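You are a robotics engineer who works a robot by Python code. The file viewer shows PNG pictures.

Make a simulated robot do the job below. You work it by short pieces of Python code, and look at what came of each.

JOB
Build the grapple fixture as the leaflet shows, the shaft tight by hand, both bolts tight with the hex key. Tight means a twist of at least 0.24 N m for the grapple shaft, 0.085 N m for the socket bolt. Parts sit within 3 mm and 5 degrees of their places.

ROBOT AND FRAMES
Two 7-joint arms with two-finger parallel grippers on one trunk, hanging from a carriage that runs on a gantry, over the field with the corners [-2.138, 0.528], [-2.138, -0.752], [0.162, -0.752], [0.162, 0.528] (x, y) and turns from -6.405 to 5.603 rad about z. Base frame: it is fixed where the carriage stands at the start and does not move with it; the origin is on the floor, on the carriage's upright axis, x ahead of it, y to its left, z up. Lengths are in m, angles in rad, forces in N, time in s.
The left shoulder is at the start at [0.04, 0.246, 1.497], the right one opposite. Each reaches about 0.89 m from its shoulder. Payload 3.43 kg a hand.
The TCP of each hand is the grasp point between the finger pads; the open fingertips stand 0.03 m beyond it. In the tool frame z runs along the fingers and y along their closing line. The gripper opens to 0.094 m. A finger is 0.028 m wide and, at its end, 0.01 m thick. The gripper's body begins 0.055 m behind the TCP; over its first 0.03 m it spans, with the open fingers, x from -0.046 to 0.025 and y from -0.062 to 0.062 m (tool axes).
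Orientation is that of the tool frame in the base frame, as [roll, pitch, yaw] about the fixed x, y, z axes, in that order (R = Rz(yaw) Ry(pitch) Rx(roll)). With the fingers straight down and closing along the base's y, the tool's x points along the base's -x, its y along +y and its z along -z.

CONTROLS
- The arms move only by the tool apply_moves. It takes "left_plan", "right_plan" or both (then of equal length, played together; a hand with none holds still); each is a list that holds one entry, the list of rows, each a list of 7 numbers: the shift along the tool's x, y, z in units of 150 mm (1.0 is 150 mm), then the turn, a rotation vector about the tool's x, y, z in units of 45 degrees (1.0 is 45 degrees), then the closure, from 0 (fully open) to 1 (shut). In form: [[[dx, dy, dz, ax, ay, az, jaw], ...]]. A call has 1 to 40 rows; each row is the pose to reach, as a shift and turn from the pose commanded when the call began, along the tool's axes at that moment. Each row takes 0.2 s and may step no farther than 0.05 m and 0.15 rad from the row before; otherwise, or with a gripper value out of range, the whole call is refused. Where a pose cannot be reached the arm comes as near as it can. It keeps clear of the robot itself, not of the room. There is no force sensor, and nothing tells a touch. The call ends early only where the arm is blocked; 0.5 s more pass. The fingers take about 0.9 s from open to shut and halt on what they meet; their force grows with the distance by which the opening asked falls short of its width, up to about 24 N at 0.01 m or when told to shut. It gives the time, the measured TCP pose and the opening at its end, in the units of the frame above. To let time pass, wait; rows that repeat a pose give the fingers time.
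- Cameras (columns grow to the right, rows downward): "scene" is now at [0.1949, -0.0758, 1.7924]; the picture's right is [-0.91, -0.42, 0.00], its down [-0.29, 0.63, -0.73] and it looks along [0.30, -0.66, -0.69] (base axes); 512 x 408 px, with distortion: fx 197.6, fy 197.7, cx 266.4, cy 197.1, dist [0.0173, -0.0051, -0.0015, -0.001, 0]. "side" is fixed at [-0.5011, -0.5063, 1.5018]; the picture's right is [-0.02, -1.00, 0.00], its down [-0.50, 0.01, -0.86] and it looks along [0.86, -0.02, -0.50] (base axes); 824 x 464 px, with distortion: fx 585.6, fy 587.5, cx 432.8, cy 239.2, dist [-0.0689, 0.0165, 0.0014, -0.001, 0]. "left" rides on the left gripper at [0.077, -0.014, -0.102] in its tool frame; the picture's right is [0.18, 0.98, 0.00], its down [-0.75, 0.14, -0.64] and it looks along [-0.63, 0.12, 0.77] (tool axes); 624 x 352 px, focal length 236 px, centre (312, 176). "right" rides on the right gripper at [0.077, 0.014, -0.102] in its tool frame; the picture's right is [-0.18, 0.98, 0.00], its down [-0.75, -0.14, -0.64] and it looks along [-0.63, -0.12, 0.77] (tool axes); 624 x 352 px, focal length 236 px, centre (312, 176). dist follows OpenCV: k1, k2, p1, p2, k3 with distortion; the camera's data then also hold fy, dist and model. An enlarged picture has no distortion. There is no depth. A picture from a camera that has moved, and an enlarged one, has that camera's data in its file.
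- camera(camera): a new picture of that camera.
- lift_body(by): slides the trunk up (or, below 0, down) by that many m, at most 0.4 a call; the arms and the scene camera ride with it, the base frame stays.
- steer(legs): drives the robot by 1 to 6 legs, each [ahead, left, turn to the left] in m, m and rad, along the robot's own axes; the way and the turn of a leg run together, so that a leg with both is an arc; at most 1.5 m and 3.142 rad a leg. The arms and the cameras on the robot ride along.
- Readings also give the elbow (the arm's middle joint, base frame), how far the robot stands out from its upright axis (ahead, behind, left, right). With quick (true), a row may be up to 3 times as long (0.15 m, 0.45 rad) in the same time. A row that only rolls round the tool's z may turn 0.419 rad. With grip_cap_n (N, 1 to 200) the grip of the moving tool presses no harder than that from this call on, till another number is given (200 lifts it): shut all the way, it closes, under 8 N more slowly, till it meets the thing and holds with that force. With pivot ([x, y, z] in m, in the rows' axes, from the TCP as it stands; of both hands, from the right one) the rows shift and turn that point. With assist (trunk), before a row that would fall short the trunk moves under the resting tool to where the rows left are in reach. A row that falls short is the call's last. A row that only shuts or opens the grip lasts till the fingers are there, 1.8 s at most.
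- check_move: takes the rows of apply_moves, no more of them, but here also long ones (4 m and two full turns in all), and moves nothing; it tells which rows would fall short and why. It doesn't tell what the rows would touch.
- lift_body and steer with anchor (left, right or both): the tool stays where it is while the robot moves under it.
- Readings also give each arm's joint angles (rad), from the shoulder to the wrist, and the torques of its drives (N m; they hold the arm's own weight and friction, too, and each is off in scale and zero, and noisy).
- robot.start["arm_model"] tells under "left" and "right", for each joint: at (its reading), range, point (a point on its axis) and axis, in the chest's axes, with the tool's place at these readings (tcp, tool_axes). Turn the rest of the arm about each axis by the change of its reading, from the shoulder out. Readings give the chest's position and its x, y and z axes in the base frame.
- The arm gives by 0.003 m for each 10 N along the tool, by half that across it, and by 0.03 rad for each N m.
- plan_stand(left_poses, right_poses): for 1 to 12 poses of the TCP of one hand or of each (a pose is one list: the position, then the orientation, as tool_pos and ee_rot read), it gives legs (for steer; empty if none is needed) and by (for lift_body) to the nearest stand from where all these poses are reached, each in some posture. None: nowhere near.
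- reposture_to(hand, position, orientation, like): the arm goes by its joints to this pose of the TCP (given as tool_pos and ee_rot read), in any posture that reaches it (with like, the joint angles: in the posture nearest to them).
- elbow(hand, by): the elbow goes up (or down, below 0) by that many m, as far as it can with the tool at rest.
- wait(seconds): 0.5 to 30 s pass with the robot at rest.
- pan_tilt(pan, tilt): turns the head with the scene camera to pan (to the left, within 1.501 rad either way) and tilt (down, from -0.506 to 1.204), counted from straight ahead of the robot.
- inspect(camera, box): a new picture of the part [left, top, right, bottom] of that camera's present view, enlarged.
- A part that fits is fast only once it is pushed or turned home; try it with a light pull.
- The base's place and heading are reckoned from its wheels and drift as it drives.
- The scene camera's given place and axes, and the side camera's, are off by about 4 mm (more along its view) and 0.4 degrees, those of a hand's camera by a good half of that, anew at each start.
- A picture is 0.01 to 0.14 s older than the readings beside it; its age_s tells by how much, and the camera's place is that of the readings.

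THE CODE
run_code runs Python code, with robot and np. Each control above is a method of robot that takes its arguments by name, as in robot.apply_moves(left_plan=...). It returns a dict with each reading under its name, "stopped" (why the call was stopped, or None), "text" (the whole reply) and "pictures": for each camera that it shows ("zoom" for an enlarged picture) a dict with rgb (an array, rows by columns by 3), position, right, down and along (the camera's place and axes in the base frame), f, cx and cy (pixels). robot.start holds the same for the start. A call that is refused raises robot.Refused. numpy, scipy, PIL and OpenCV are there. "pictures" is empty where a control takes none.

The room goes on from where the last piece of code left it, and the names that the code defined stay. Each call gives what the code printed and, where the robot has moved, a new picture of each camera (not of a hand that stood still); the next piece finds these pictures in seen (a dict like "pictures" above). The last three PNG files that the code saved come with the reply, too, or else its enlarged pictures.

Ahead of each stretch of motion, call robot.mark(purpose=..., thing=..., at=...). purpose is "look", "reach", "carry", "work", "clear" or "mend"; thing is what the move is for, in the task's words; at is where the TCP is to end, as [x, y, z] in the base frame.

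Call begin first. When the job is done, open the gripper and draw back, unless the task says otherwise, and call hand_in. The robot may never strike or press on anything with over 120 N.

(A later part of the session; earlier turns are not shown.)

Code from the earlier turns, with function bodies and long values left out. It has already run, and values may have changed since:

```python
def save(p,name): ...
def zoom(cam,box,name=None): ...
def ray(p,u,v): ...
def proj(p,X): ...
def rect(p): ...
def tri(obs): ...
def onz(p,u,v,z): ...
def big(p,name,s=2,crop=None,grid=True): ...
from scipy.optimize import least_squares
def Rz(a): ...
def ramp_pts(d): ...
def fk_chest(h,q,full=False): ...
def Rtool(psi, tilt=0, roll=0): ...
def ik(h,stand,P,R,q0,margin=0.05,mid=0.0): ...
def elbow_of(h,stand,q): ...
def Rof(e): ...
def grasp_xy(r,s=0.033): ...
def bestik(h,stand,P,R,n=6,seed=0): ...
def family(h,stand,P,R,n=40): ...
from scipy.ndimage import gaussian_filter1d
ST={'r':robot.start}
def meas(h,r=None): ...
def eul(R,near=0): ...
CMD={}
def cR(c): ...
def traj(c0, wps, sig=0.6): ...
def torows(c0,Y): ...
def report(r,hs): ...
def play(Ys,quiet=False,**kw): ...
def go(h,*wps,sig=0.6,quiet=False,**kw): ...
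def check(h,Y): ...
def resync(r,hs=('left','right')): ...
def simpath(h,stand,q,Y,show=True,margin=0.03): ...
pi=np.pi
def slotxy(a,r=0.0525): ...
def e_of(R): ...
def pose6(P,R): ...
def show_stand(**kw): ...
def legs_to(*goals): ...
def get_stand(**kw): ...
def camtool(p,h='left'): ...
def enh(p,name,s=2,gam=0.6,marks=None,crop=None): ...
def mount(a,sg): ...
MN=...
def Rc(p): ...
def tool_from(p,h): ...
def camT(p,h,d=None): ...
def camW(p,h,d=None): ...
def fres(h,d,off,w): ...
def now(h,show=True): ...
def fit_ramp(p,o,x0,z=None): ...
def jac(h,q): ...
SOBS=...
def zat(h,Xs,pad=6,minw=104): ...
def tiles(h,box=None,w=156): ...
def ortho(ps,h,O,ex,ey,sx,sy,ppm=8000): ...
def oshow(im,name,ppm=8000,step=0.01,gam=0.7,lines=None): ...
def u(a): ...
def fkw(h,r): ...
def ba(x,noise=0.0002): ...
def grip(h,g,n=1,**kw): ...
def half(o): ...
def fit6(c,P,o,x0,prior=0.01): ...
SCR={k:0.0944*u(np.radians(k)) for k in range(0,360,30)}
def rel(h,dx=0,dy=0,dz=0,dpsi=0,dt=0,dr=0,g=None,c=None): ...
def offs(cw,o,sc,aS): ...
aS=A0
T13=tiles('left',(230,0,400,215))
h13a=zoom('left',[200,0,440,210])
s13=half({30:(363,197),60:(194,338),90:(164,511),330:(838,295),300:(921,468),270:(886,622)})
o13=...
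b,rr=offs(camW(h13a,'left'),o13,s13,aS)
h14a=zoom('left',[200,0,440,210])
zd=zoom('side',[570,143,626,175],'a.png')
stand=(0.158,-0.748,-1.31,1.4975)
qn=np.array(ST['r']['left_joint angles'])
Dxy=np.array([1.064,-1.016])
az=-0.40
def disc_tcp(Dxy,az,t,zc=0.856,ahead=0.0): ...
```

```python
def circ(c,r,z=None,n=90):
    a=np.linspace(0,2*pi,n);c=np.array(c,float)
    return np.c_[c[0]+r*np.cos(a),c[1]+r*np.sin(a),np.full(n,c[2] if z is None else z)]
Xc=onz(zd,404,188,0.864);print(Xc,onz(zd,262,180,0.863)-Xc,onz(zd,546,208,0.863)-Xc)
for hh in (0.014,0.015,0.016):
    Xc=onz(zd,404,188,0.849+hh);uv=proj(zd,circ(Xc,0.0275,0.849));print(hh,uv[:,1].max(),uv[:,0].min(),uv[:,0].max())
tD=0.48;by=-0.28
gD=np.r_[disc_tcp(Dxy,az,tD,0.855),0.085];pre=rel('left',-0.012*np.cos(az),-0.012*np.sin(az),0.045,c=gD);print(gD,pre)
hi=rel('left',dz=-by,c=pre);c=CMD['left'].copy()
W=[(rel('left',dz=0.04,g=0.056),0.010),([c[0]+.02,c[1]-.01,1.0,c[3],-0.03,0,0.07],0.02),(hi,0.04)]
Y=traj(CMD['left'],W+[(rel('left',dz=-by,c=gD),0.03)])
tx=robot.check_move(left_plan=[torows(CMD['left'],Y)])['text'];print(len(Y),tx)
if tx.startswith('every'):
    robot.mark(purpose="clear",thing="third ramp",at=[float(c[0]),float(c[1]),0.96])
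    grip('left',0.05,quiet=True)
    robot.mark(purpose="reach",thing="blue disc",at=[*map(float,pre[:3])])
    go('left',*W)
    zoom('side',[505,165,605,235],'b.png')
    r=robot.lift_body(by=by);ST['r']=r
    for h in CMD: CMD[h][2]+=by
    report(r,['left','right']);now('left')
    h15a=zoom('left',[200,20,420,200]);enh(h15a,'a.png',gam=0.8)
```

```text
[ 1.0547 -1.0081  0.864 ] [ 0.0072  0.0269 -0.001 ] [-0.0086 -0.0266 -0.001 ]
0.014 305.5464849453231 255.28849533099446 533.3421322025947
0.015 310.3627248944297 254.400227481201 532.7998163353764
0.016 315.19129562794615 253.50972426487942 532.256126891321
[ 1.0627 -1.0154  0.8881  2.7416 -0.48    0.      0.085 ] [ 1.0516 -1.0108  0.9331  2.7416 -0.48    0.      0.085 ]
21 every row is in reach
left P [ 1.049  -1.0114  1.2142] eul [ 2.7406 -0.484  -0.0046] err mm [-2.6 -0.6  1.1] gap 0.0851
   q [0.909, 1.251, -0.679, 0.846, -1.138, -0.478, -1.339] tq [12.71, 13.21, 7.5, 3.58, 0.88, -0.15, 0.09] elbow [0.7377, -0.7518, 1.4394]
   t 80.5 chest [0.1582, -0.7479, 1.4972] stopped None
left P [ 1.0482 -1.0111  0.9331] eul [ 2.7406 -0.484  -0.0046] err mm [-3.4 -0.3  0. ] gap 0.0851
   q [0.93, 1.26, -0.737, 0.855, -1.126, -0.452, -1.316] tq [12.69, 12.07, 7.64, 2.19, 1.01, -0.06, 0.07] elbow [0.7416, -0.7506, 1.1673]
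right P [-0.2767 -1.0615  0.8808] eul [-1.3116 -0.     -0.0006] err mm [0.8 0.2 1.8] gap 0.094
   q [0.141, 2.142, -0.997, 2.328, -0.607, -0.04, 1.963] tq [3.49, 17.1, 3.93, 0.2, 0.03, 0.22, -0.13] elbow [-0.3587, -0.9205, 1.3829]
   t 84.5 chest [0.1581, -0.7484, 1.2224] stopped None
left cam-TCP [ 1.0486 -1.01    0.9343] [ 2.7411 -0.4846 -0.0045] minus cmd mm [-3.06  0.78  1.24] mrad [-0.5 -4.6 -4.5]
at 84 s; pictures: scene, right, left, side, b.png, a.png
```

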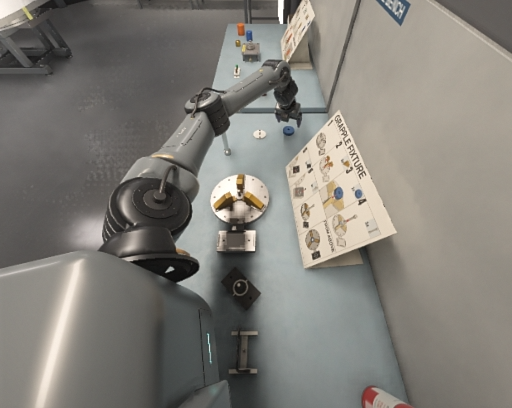

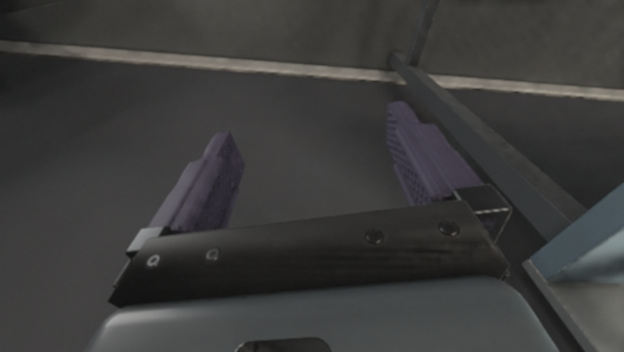

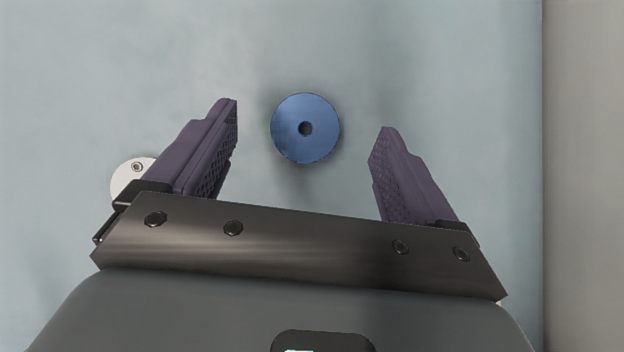

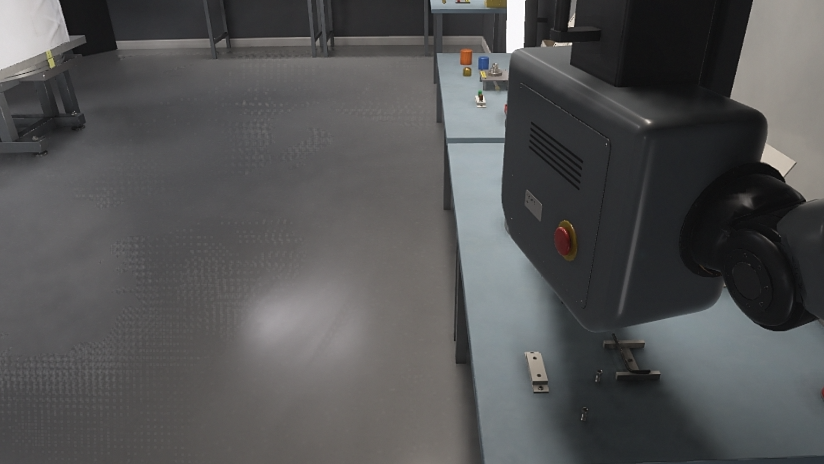

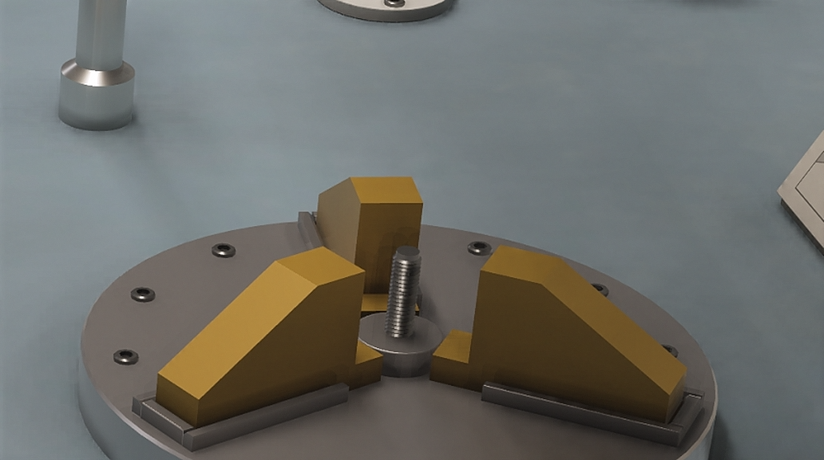

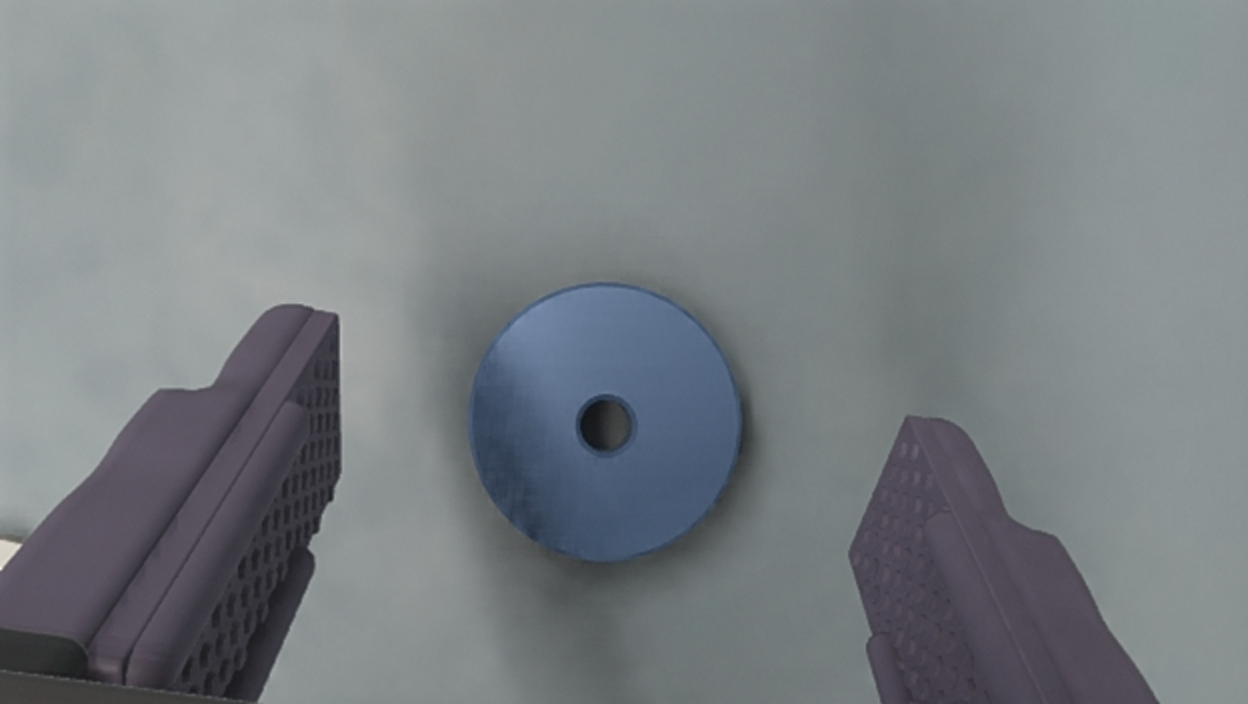

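```python
from scipy.ndimage import map_coordinates
def sample(p,c,X):
    uv=proj(c,X)-.5
    return np.stack([map_coordinates(p['rgb'][...,k].astype(float),[uv[...,1],uv[...,0]],order=1,mode='nearest') for k in range(3)],-1)
def fit_circle(p,h,ctr,r,span=0.002,feat=lambda s:s.mean(-1),sign=0,angs=None,fixr=False,it=2,sm=0.00012):
    c=camW(p,h) if h in MN else p;ctr=np.array(ctr,float)
    a=np.linspace(0,2*pi,120,endpoint=False) if angs is None else np.array(angs)
    for _ in range(it):
        t=np.linspace(-span,span,161);dirs=np.c_[np.cos(a),np.sin(a),0*a]
        X=ctr+dirs[:,None,:]*(r+t)[None,:,None]
        g=gaussian_filter1d(feat(sample(p,c,X)),sm/(t[1]-t[0]),axis=1,order=1)
        g=np.abs(g) if sign==0 else g*sign
        pts=X[np.arange(len(a)),g.argmax(1)][:,:2]
        f=lambda x:np.linalg.norm(pts-x[:2],axis=1)-(r if fixr else x[2])
        s=least_squares(f,[*ctr[:2],r],loss='cauchy',f_scale=0.0001,x_scale=1e-3)
        ctr[:2]=s.x[:2];r=r if fixr else s.x[2];span=max(span/2,0.0004)
    return ctr,r,np.median(np.abs(s.fun))
blue=lambda s:s[...,2]-s[...,0]
X0=onz(camW(h15a,'left'),303,212.5,0.865);print(X0)
hz=zat('left',circ(X0,0.03))
print(fit_circle(hz,'left',[*X0[:2],0.864],0.0275,feat=blue,sign=-1))
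print(fit_circle(hz,'left',X0,0.005,span=0.0008,feat=blue,sign=1))
enh(hz,'a.png',gam=0.8)
```

```text
[ 1.0633 -1.0164  0.865 ]
(array([ 1.063 , -1.0165,  0.864 ]), np.float64(0.02813406217988931), np.float64(2.340369458410374e-05))
(array([ 1.0631, -1.0164,  0.865 ]), np.float64(0.005335617492732303), np.float64(2.213398671800995e-05))
at 84 s; pictures: a.png
```

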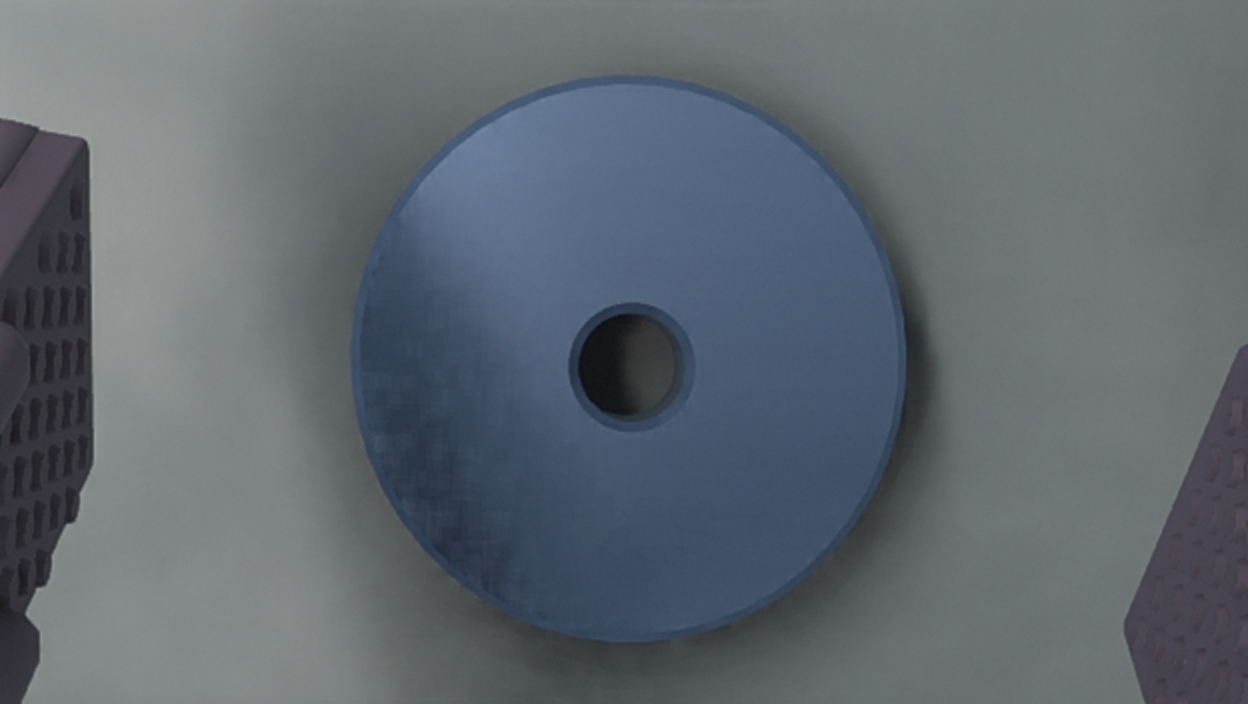

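```python
Dxy=np.array([1.0631,-1.0165])
gD=np.r_[disc_tcp(Dxy,az,tD,0.8555,-0.0005),0.078]
err=np.array([-0.0025,0.0008,0.0003,0,-0.0046,-0.0045,0])
robot.mark(purpose="reach",thing="blue disc",at=[*map(float,gD[:3])])
go('left',(gD-err,0.007))
tl=now('left');print(tl[:3]+cR(tl)@[-0.014,0,0.03])
hz=zat('left',circ(X0,0.045));enh(hz,'a.png',gam=0.8)
print(fit_circle(hz,'left',[*Dxy,0.864],0.028,span=0.003,feat=blue,sign=-1))
```

```text
left P [ 1.0611 -1.0163  0.8892] eul [ 2.7406 -0.482  -0.0046] err mm [-2.7  0.2  0.9] gap 0.078
   q [0.937, 1.168, -0.773, 0.675, -1.007, -0.415, -1.438] tq [13.3, 12.88, 6.79, 2.75, 1.03, -0.07, -0.01] elbow [0.735, -0.7775, 1.1486]
   t 86.6 chest [0.1581, -0.7484, 1.2223] stopped None
left cam-TCP [ 1.0623 -1.0162  0.8888] [ 2.7415 -0.4827 -0.003 ] minus cmd mm [-1.53  0.31  0.49] mrad [-0.1 -7.3 -7.5]
[ 1.0637 -1.0167  0.8557]
(array([ 1.0642, -1.0171,  0.864 ]), np.float64(0.02815789736742859), np.float64(4.413186016664038e-05))
at 87 s; pictures: scene, left, side, a.png
```

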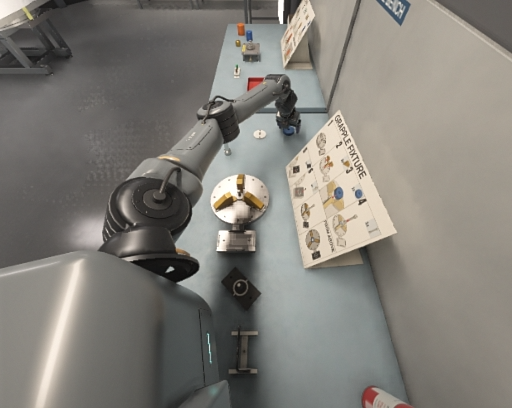

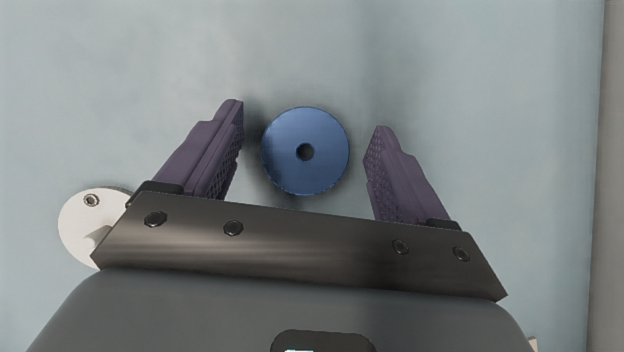

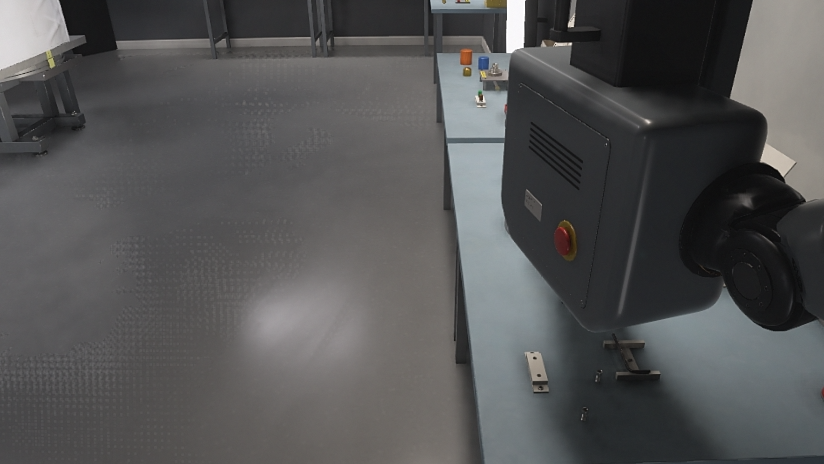

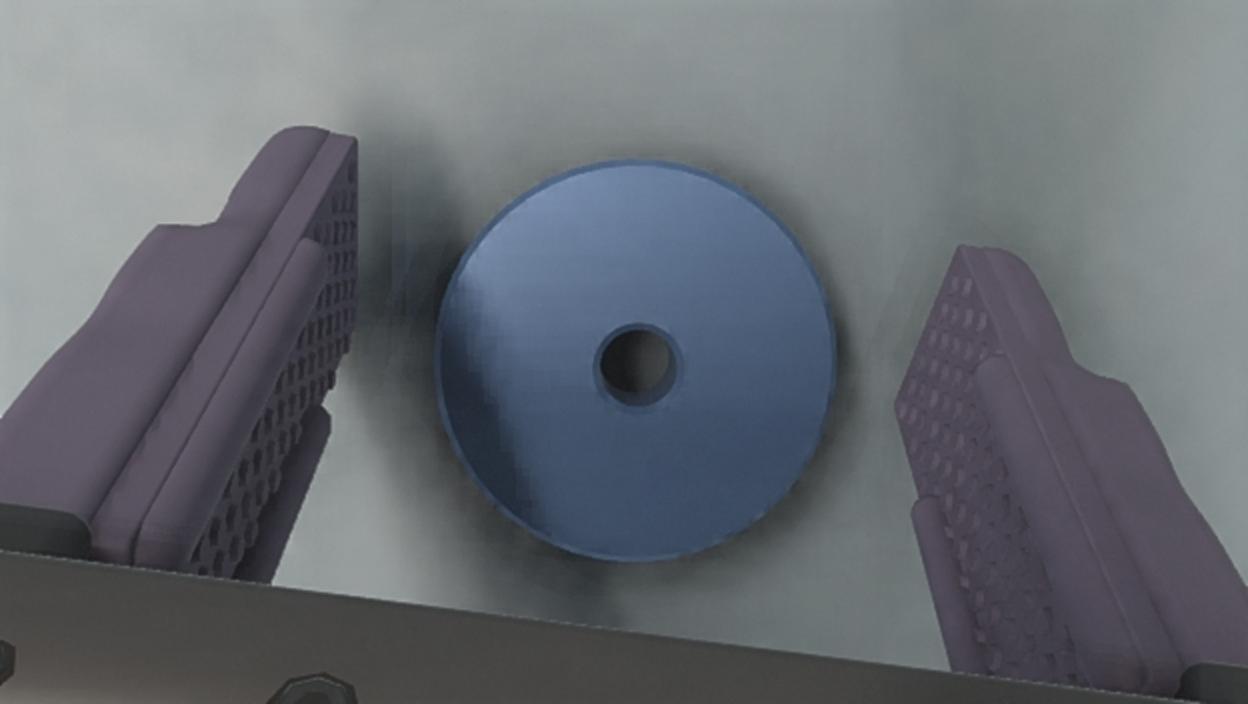

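```python
grip('left',0.0,grip_cap_n=16)
tl=now('left')
hz=zat('left',circ(X0,0.045));enh(hz,'a.png',gam=0.8)
print(fit_circle(hz,'left',[*Dxy,0.864],0.028,span=0.003,feat=blue,sign=-1))
```

```text
left P [ 1.0613 -1.0167  0.8895] eul [ 2.7436 -0.476  -0.0006] err mm [-2.5 -0.2  1.2] gap 0.0542
   q [0.951, 1.161, -0.775, 0.653, -1.014, -0.414, -1.45] tq [13.74, 12.14, 5.63, 3.3, 0.89, -0.1, 0.06] elbow [0.736, -0.7809, 1.1488]
   t 88.2 chest [0.1581, -0.7484, 1.2223] stopped None
left cam-TCP [ 1.0619 -1.0153  0.89  ] [ 2.7445 -0.4745  0.    ] minus cmd mm [-1.91  1.26  1.71] mrad [ 2.9  0.9 -4.5]
(array([ 1.0634, -1.0159,  0.864 ]), np.float64(0.028348502136475478), np.float64(5.7057615430225125e-05))
at 88 s; pictures: scene, left, side, a.png
```

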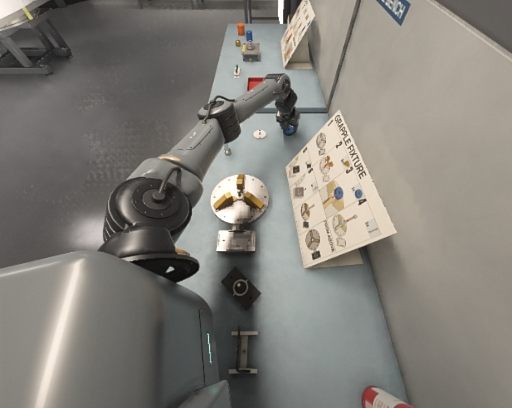

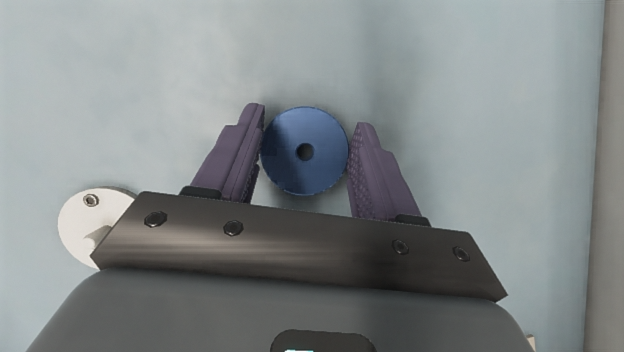

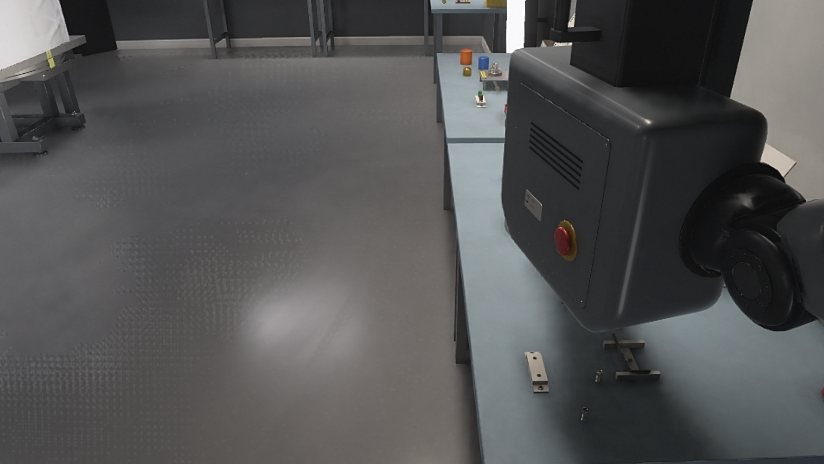

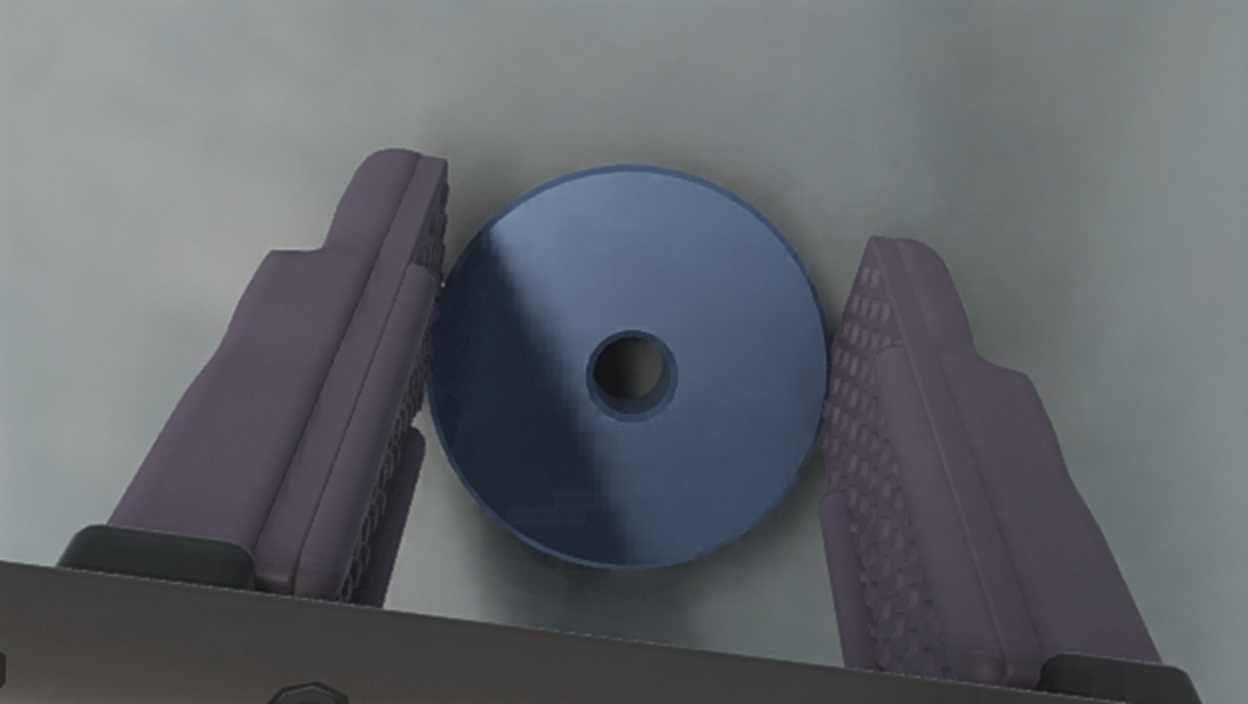

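```python
dT=cR(tl).T@(np.array([1.0634,-1.0159,0.865])-tl[:3]);nT=cR(tl).T@[0,0,1];print(dT,nT)
C0=np.array([0.6726,-0.8057])
Rg=Rtool(pi,-0.4745);Pg=np.r_[C0,0.948]-Rg@dT
robot.mark(purpose="carry",thing="blue disc",at=[*map(float,Pg-[0,0,0.028])])
r=robot.lift_body(by=0.33);ST['r']=r
for h in CMD: CMD[h][2]+=0.33
report(r,['left']);print(r['trunk travel left (down, up)'])
g=np.r_[Pg+[0.0015,0.0005,0.001],pi,-0.470,0.003,0]
W=[(rel('left',0.06,-0.02,0.07,-0.05,c=g),0.04),(rel('left',0,0,0.035,c=g),0.02),(g,0.008)]
Y=traj(CMD['left'],W,0.8);tx=robot.check_move(left_plan=[torows(CMD['left'],Y)])['text'];print(len(Y),tx)
if tx.startswith('every'):
    play({'left':Y});tl=now('left')
    h16a=zoom('left',[190,20,430,210]);enh(h16a,'a.png',gam=0.8)
    zoom('side',[520,170,590,220],'b.png')
```

```text
[-0.01  -0.     0.023] [ 0.4569  0.     -0.8895]
left P [ 1.0614 -1.0151  1.2171] eul [ 2.7436 -0.478   0.0006] err mm [-2.4  1.4 -1.2] gap 0.0542
   q [0.934, 1.168, -0.75, 0.668, -1.016, -0.421, -1.45] tq [15.43, 13.93, 6.39, 3.13, 0.95, -0.11, 0.15] elbow [0.7315, -0.7789, 1.4766]
   t 92.9 chest [0.1585, -0.7478, 1.5489] stopped None
[-0.701, 0.08]
22 every row is in reach
left P [ 0.6718 -0.8041  0.9735] eul [ 3.1376 -0.473   0.0016] err mm [-0.7  1.1 -0.5] gap 0.0542
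   q [-0.005, 1.323, -1.155, 1.92, -0.379, -1.035, -0.176] tq [3.61, 13.06, 3.85, 4.19, 0.22, -0.51, -0.02] elbow [0.7186, -0.6528, 1.4357]
   t 97.5 chest [0.1585, -0.7478, 1.5489] stopped None
left cam-TCP [ 0.6723 -0.8039  0.9744] [ 3.1358 -0.4759  0.0001] minus cmd mm [-0.21  1.33  0.37] mrad [-5.8 -5.9 -2.9]
at 98 s; pictures: scene, right, left, side, a.png, b.png
```

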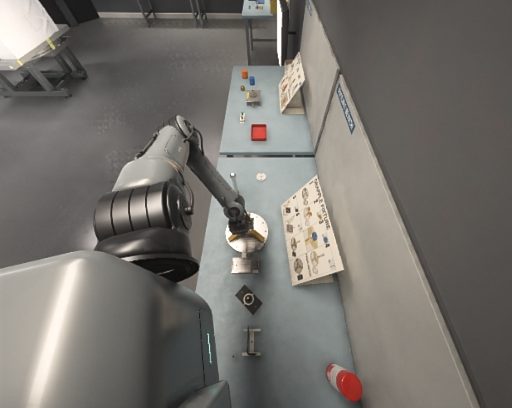

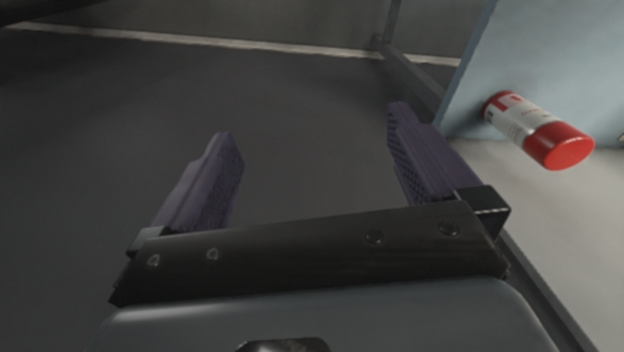

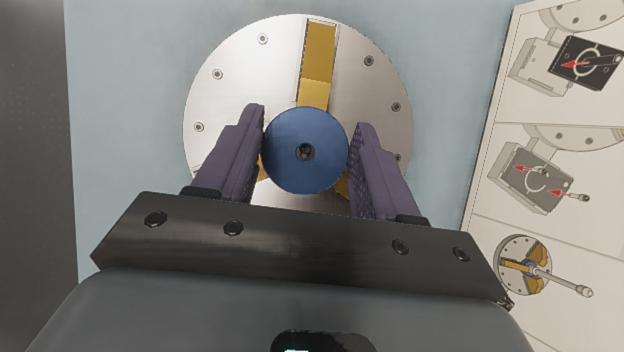

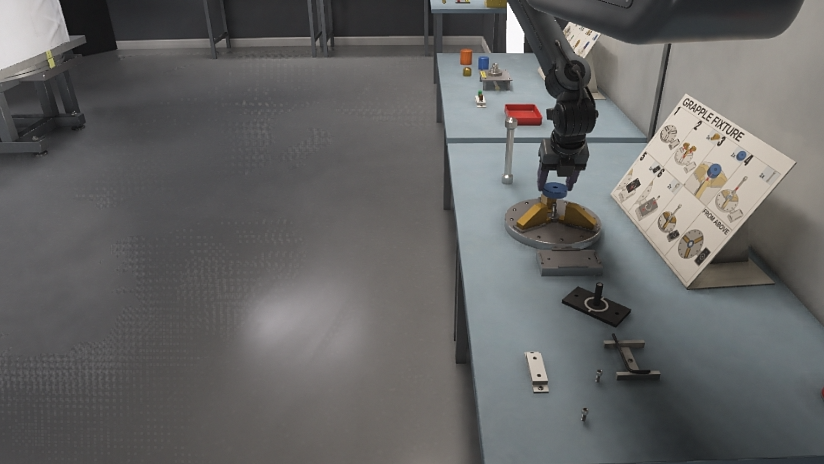

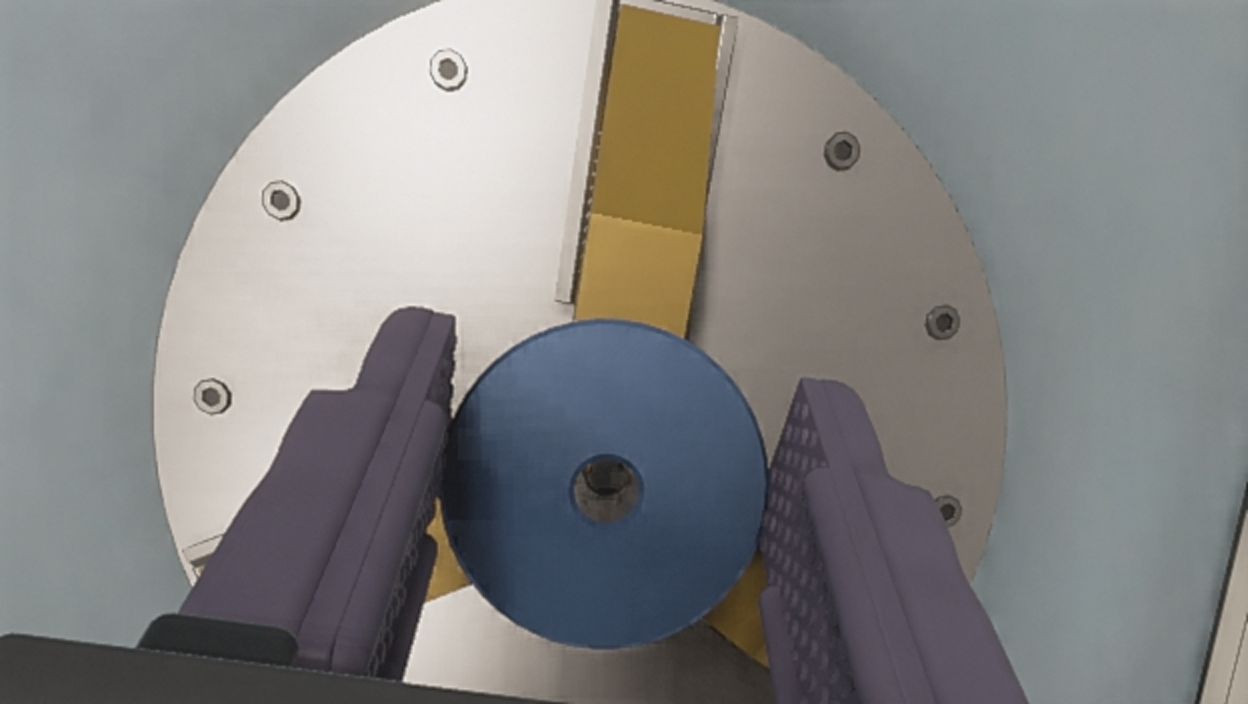

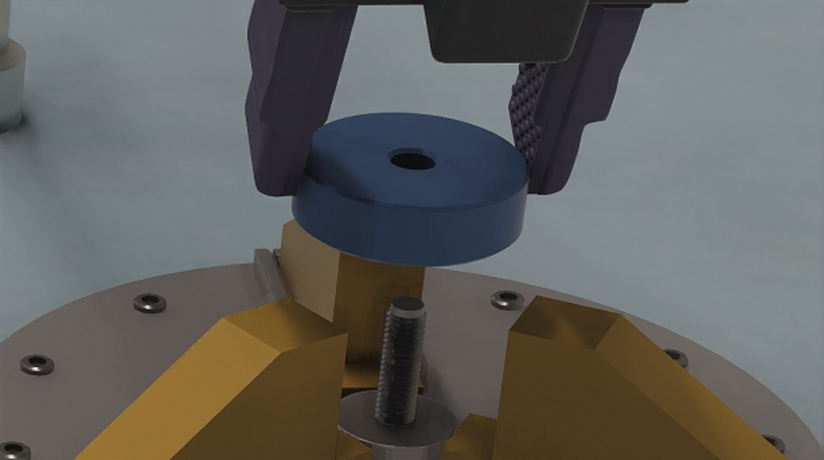

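```python
s16=half({30:(448,69),60:(280,201),90:(211,397),330:(843,151),300:(944,322),270:(948,512)})
b,e=fit6(camW(h16a,'left'),SCR,s16,[*C0,.872,0],0.002);print(b,e);SOBS.append((h16a,s16))
Xd=tl[:3]+cR(tl)@dT;print(Xd)
hz=zat('left',circ(Xd,0.03));enh(hz,'a.png',gam=0.7)
print(fit_circle(hz,'left',Xd-[0,0,.001],0.028,span=0.002,feat=blue,sign=-1))
print(fit_circle(hz,'left',Xd,0.0064,span=0.0006,feat=lambda s:s[...,2],sign=0))
zs=zoom('side',[520,170,590,220])
for hh in (0.040,0.042,0.044): print(hh,onz(zs,407,302,0.869+hh), onz(zs,396,420,0.879))
print(onz(camW(hz,'left'),312,176,0.912))
```

```text
[ 0.6731 -0.8063  0.874   0.0015 -0.0001  0.0005] 0.20417800229789326
[ 0.6739 -0.8039  0.9494]
(array([ 0.6741, -0.804 ,  0.9484]), np.float64(0.028302222975540546), np.float64(4.727438879860782e-05))
(array([ 0.6741, -0.8039,  0.9494]), np.float64(0.006472366037038154), np.float64(2.397345550137495e-05))
0.04 [ 0.67   -0.8015  0.909 ] [ 0.6647 -0.8008  0.879 ]
0.042 [ 0.6661 -0.8005  0.911 ] [ 0.6647 -0.8008  0.879 ]
0.044 [ 0.6621 -0.7995  0.913 ] [ 0.6647 -0.8008  0.879 ]
[ 0.6711 -0.8055  0.912 ]
at 98 s; pictures: a.png
```

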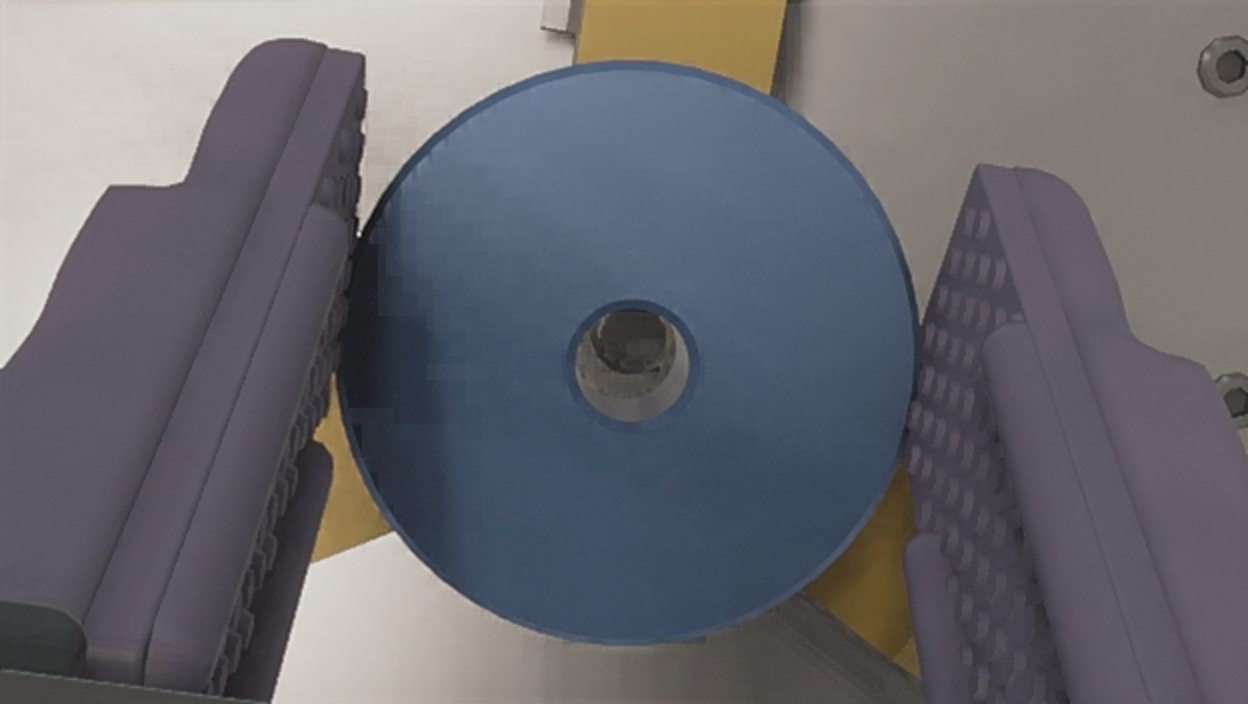

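```python
go('left',(rel('left',-0.001,-0.0023,-0.013),0.0025))
tl=now('left')
h17a=zoom('left',[190,20,430,210]);enh(h17a,'a.png',gam=0.8)
Xd=tl[:3]+cR(tl)@dT;print(Xd)
hz=zat('left',circ(Xd,0.03))
print(fit_circle(hz,'left',Xd-[0,0,.001],0.028,span=0.002,feat=blue,sign=-1))
zoom('side',[520,170,590,220],'b.png')
```

```text
left P [ 0.6696 -0.8066  0.9607] eul [ 3.1376 -0.473   0.0016] err mm [-1.9  0.9 -0.3] gap 0.0542
   q [0.0, 1.285, -1.166, 1.874, -0.349, -1.03, -0.209] tq [4.07, 13.36, 3.56, 4.04, 0.11, -0.64, 0.05] elbow [0.7155, -0.656, 1.4249]
   t 99.2 chest [0.1585, -0.7478, 1.5489] stopped None
left cam-TCP [ 0.6713 -0.8065  0.9605] [ 3.1375 -0.4736  0.0019] minus cmd mm [-0.18  1.   -0.46] mrad [-4.1 -3.6 -1.1]
[ 0.6729 -0.8065  0.9355]
(array([ 0.673 , -0.8066,  0.9345]), np.float64(0.02831789798661049), np.float64(5.228221457037781e-05))
at 99 s; pictures: scene, left, side, a.png, b.png
```

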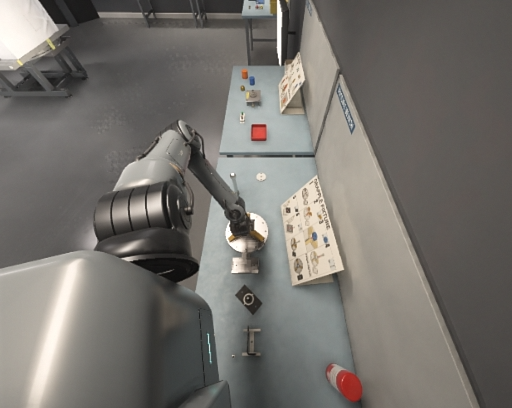

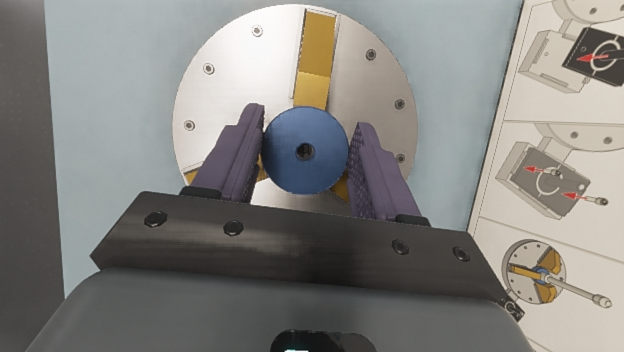

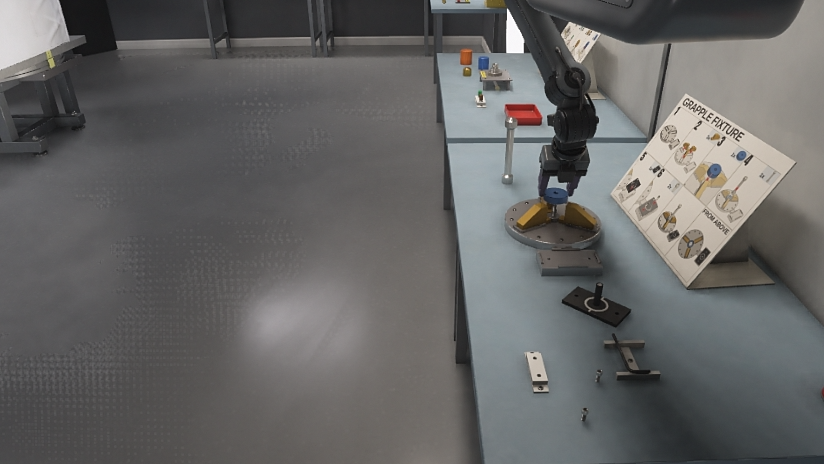

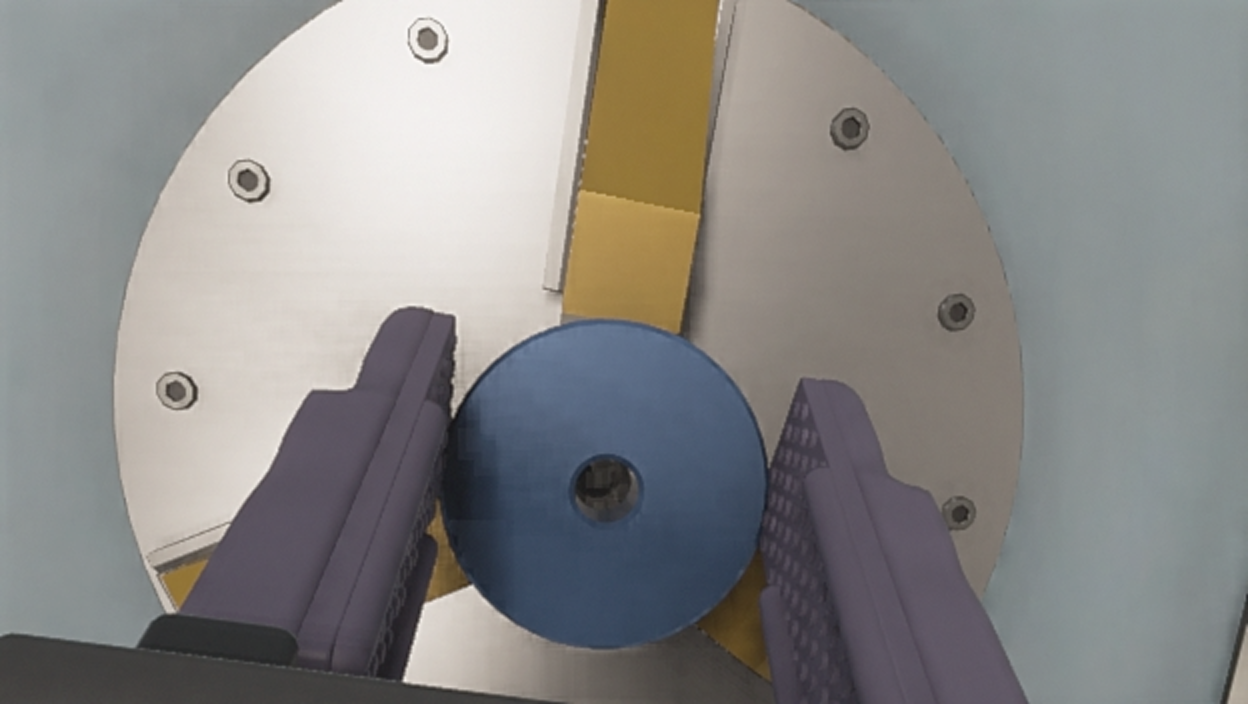

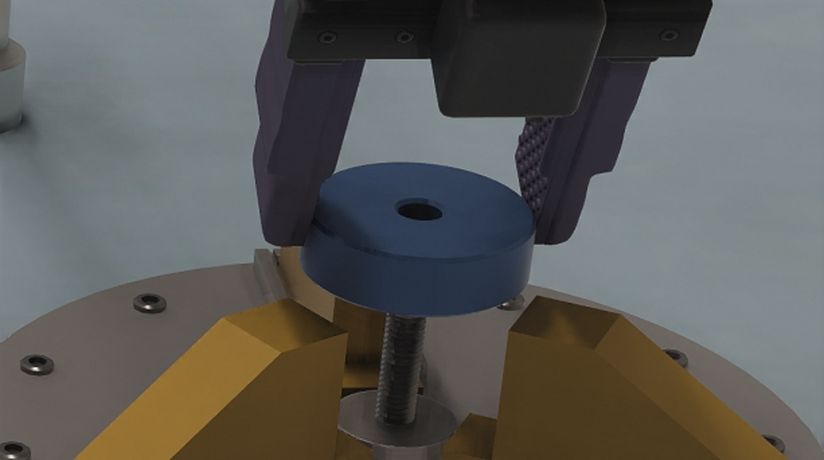

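```python
s17=half({30:(427,39),60:(247,181),90:(176,391),330:(851,129),300:(958,313),270:(961,514)})
b,e=fit6(camW(h17a,'left'),SCR,s17,[*C0,.872,0],0.002);print(b,e);SOBS.append((h17a,s17))
cw=camW(h17a,'left')
for uv in ((564,313),(580,190),(700,213)): print(onz(cw,uv[0]/2,uv[1]/2,b[2]-0.002+0.0453)-b[:3])
```

```text
[ 0.673  -0.8061  0.8734  0.0017 -0.0004  0.0003] 0.2597375153201695
[0.0289 0.0109 0.0433]
[0.05   0.0112 0.0433]
[ 0.0501 -0.0106  0.0433]
at 99 s; pictures: none, as the robot has not moved
```

```python
go('left',(rel('left',0,0.0003,-0.015),0.0016))
tl=now('left')
Xd=tl[:3]+cR(tl)@dT;print(Xd)
hz=zat('left',circ(Xd,0.04));enh(hz,'a.png',gam=0.7)
print(fit_circle(hz,'left',Xd-[0,0,.001],0.028,span=0.002,feat=blue,sign=-1))
zoom('side',[520,170,590,220],'b.png')
```

```text
left P [ 0.6702 -0.8066  0.946 ] eul [ 3.1376 -0.473   0.0016] err mm [-1.3  0.6  0. ] gap 0.0542
   q [0.003, 1.251, -1.183, 1.827, -0.304, -1.021, -0.25] tq [4.14, 12.95, 3.95, 3.92, 0.07, -0.33, 0.04] elbow [0.713, -0.6548, 1.4163]
   t 102.1 chest [0.1585, -0.7478, 1.549] stopped None
left cam-TCP [ 0.6704 -0.8062  0.9462] [ 3.139  -0.4753  0.0019] minus cmd mm [-1.05  0.97  0.21] mrad [-2.6 -5.3 -1.1]
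[ 0.6721 -0.8063  0.9212]
(array([ 0.6722, -0.8063,  0.9202]), np.float64(0.028285565196416357), np.float64(7.820521628940785e-05))
at 102 s; pictures: scene, left, side, a.png, b.png
```

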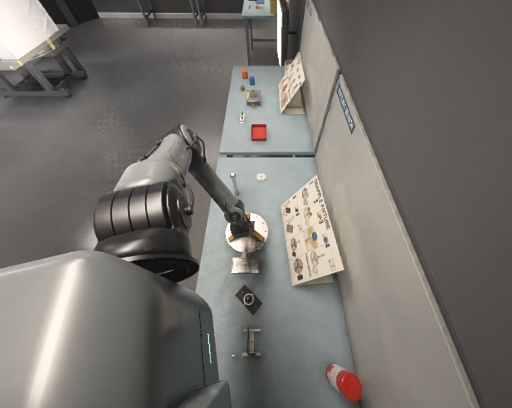

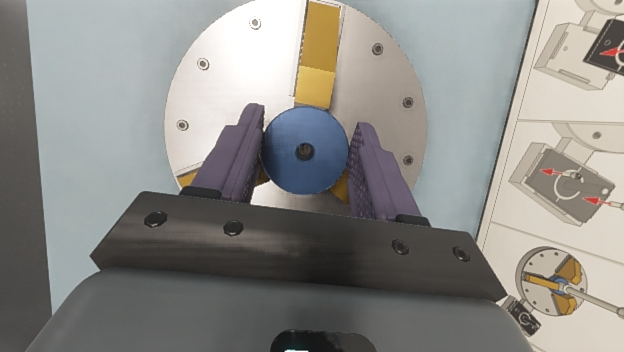

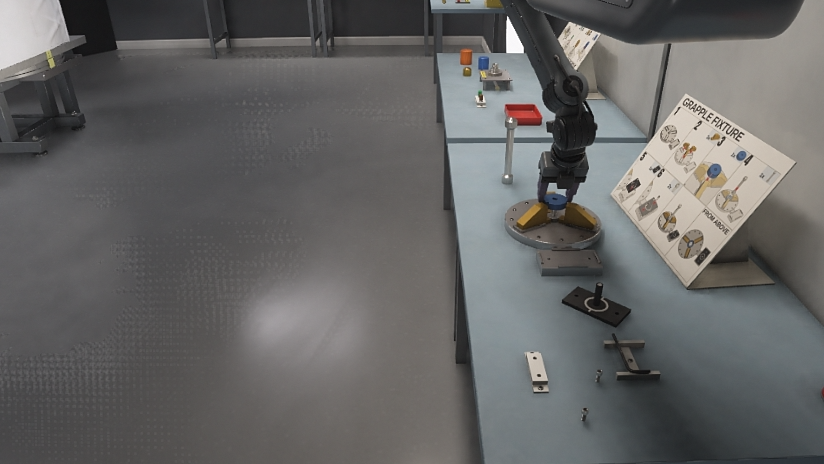

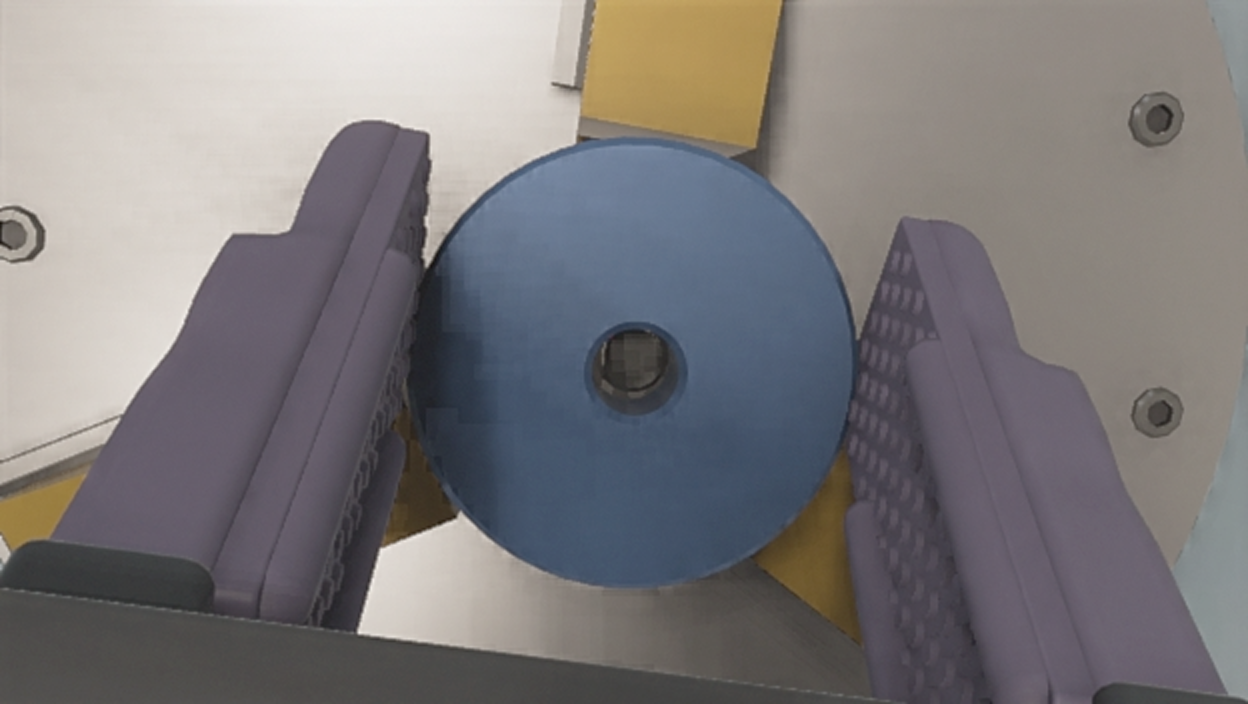

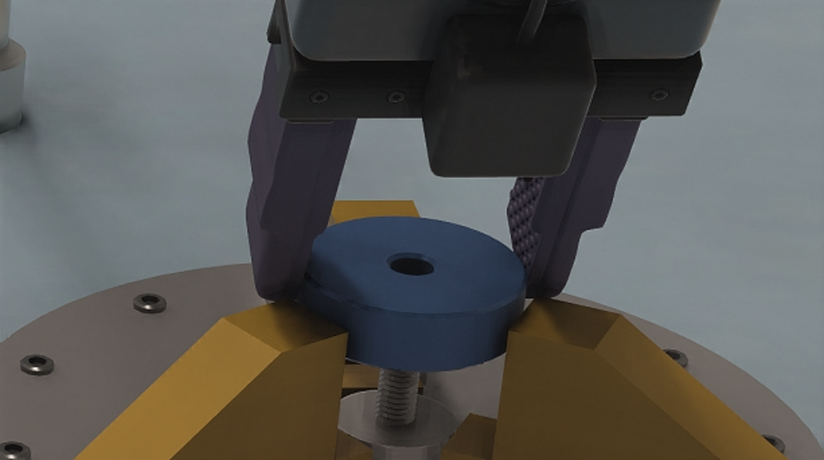

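```python
robot.mark(purpose="clear",thing="blue disc",at=[*map(float,CMD['left'][:3])])
grip('left',0.068)
tl=now('left')
hz=zat('left',circ(Xd,0.04));enh(hz,'a.png',gam=0.7)
print(fit_circle(hz,'left',[0.6725,-0.806,0.8955],0.028,span=0.003,feat=blue,sign=-1))
zoom('side',[520,170,590,220],'b.png')
zsh=zoom('side',[470,110,550,190],'c.png')
```

```text
left P [ 0.67   -0.8067  0.9458] eul [ 3.1426 -0.474   0.0026] err mm [-1.5  0.5 -0.2] gap 0.0678
   q [0.002, 1.248, -1.18, 1.826, -0.312, -1.021, -0.239] tq [3.23, 13.83, 3.17, 3.51, 0.11, -0.44, -0.01] elbow [0.7102, -0.6569, 1.415]
   t 102.8 chest [0.1585, -0.7478, 1.549] stopped None
left cam-TCP [ 0.6703 -0.8063  0.946 ] [ 3.1451 -0.4749  0.0019] minus cmd mm [-1.2   0.94  0.01] mrad [ 3.5 -4.9 -1.1]
(array([ 0.6728, -0.8065,  0.8955]), np.float64(0.027891039979596233), np.float64(5.3080785322566146e-05))
at 103 s; pictures: scene, left, side, a.png, b.png, c.png
```

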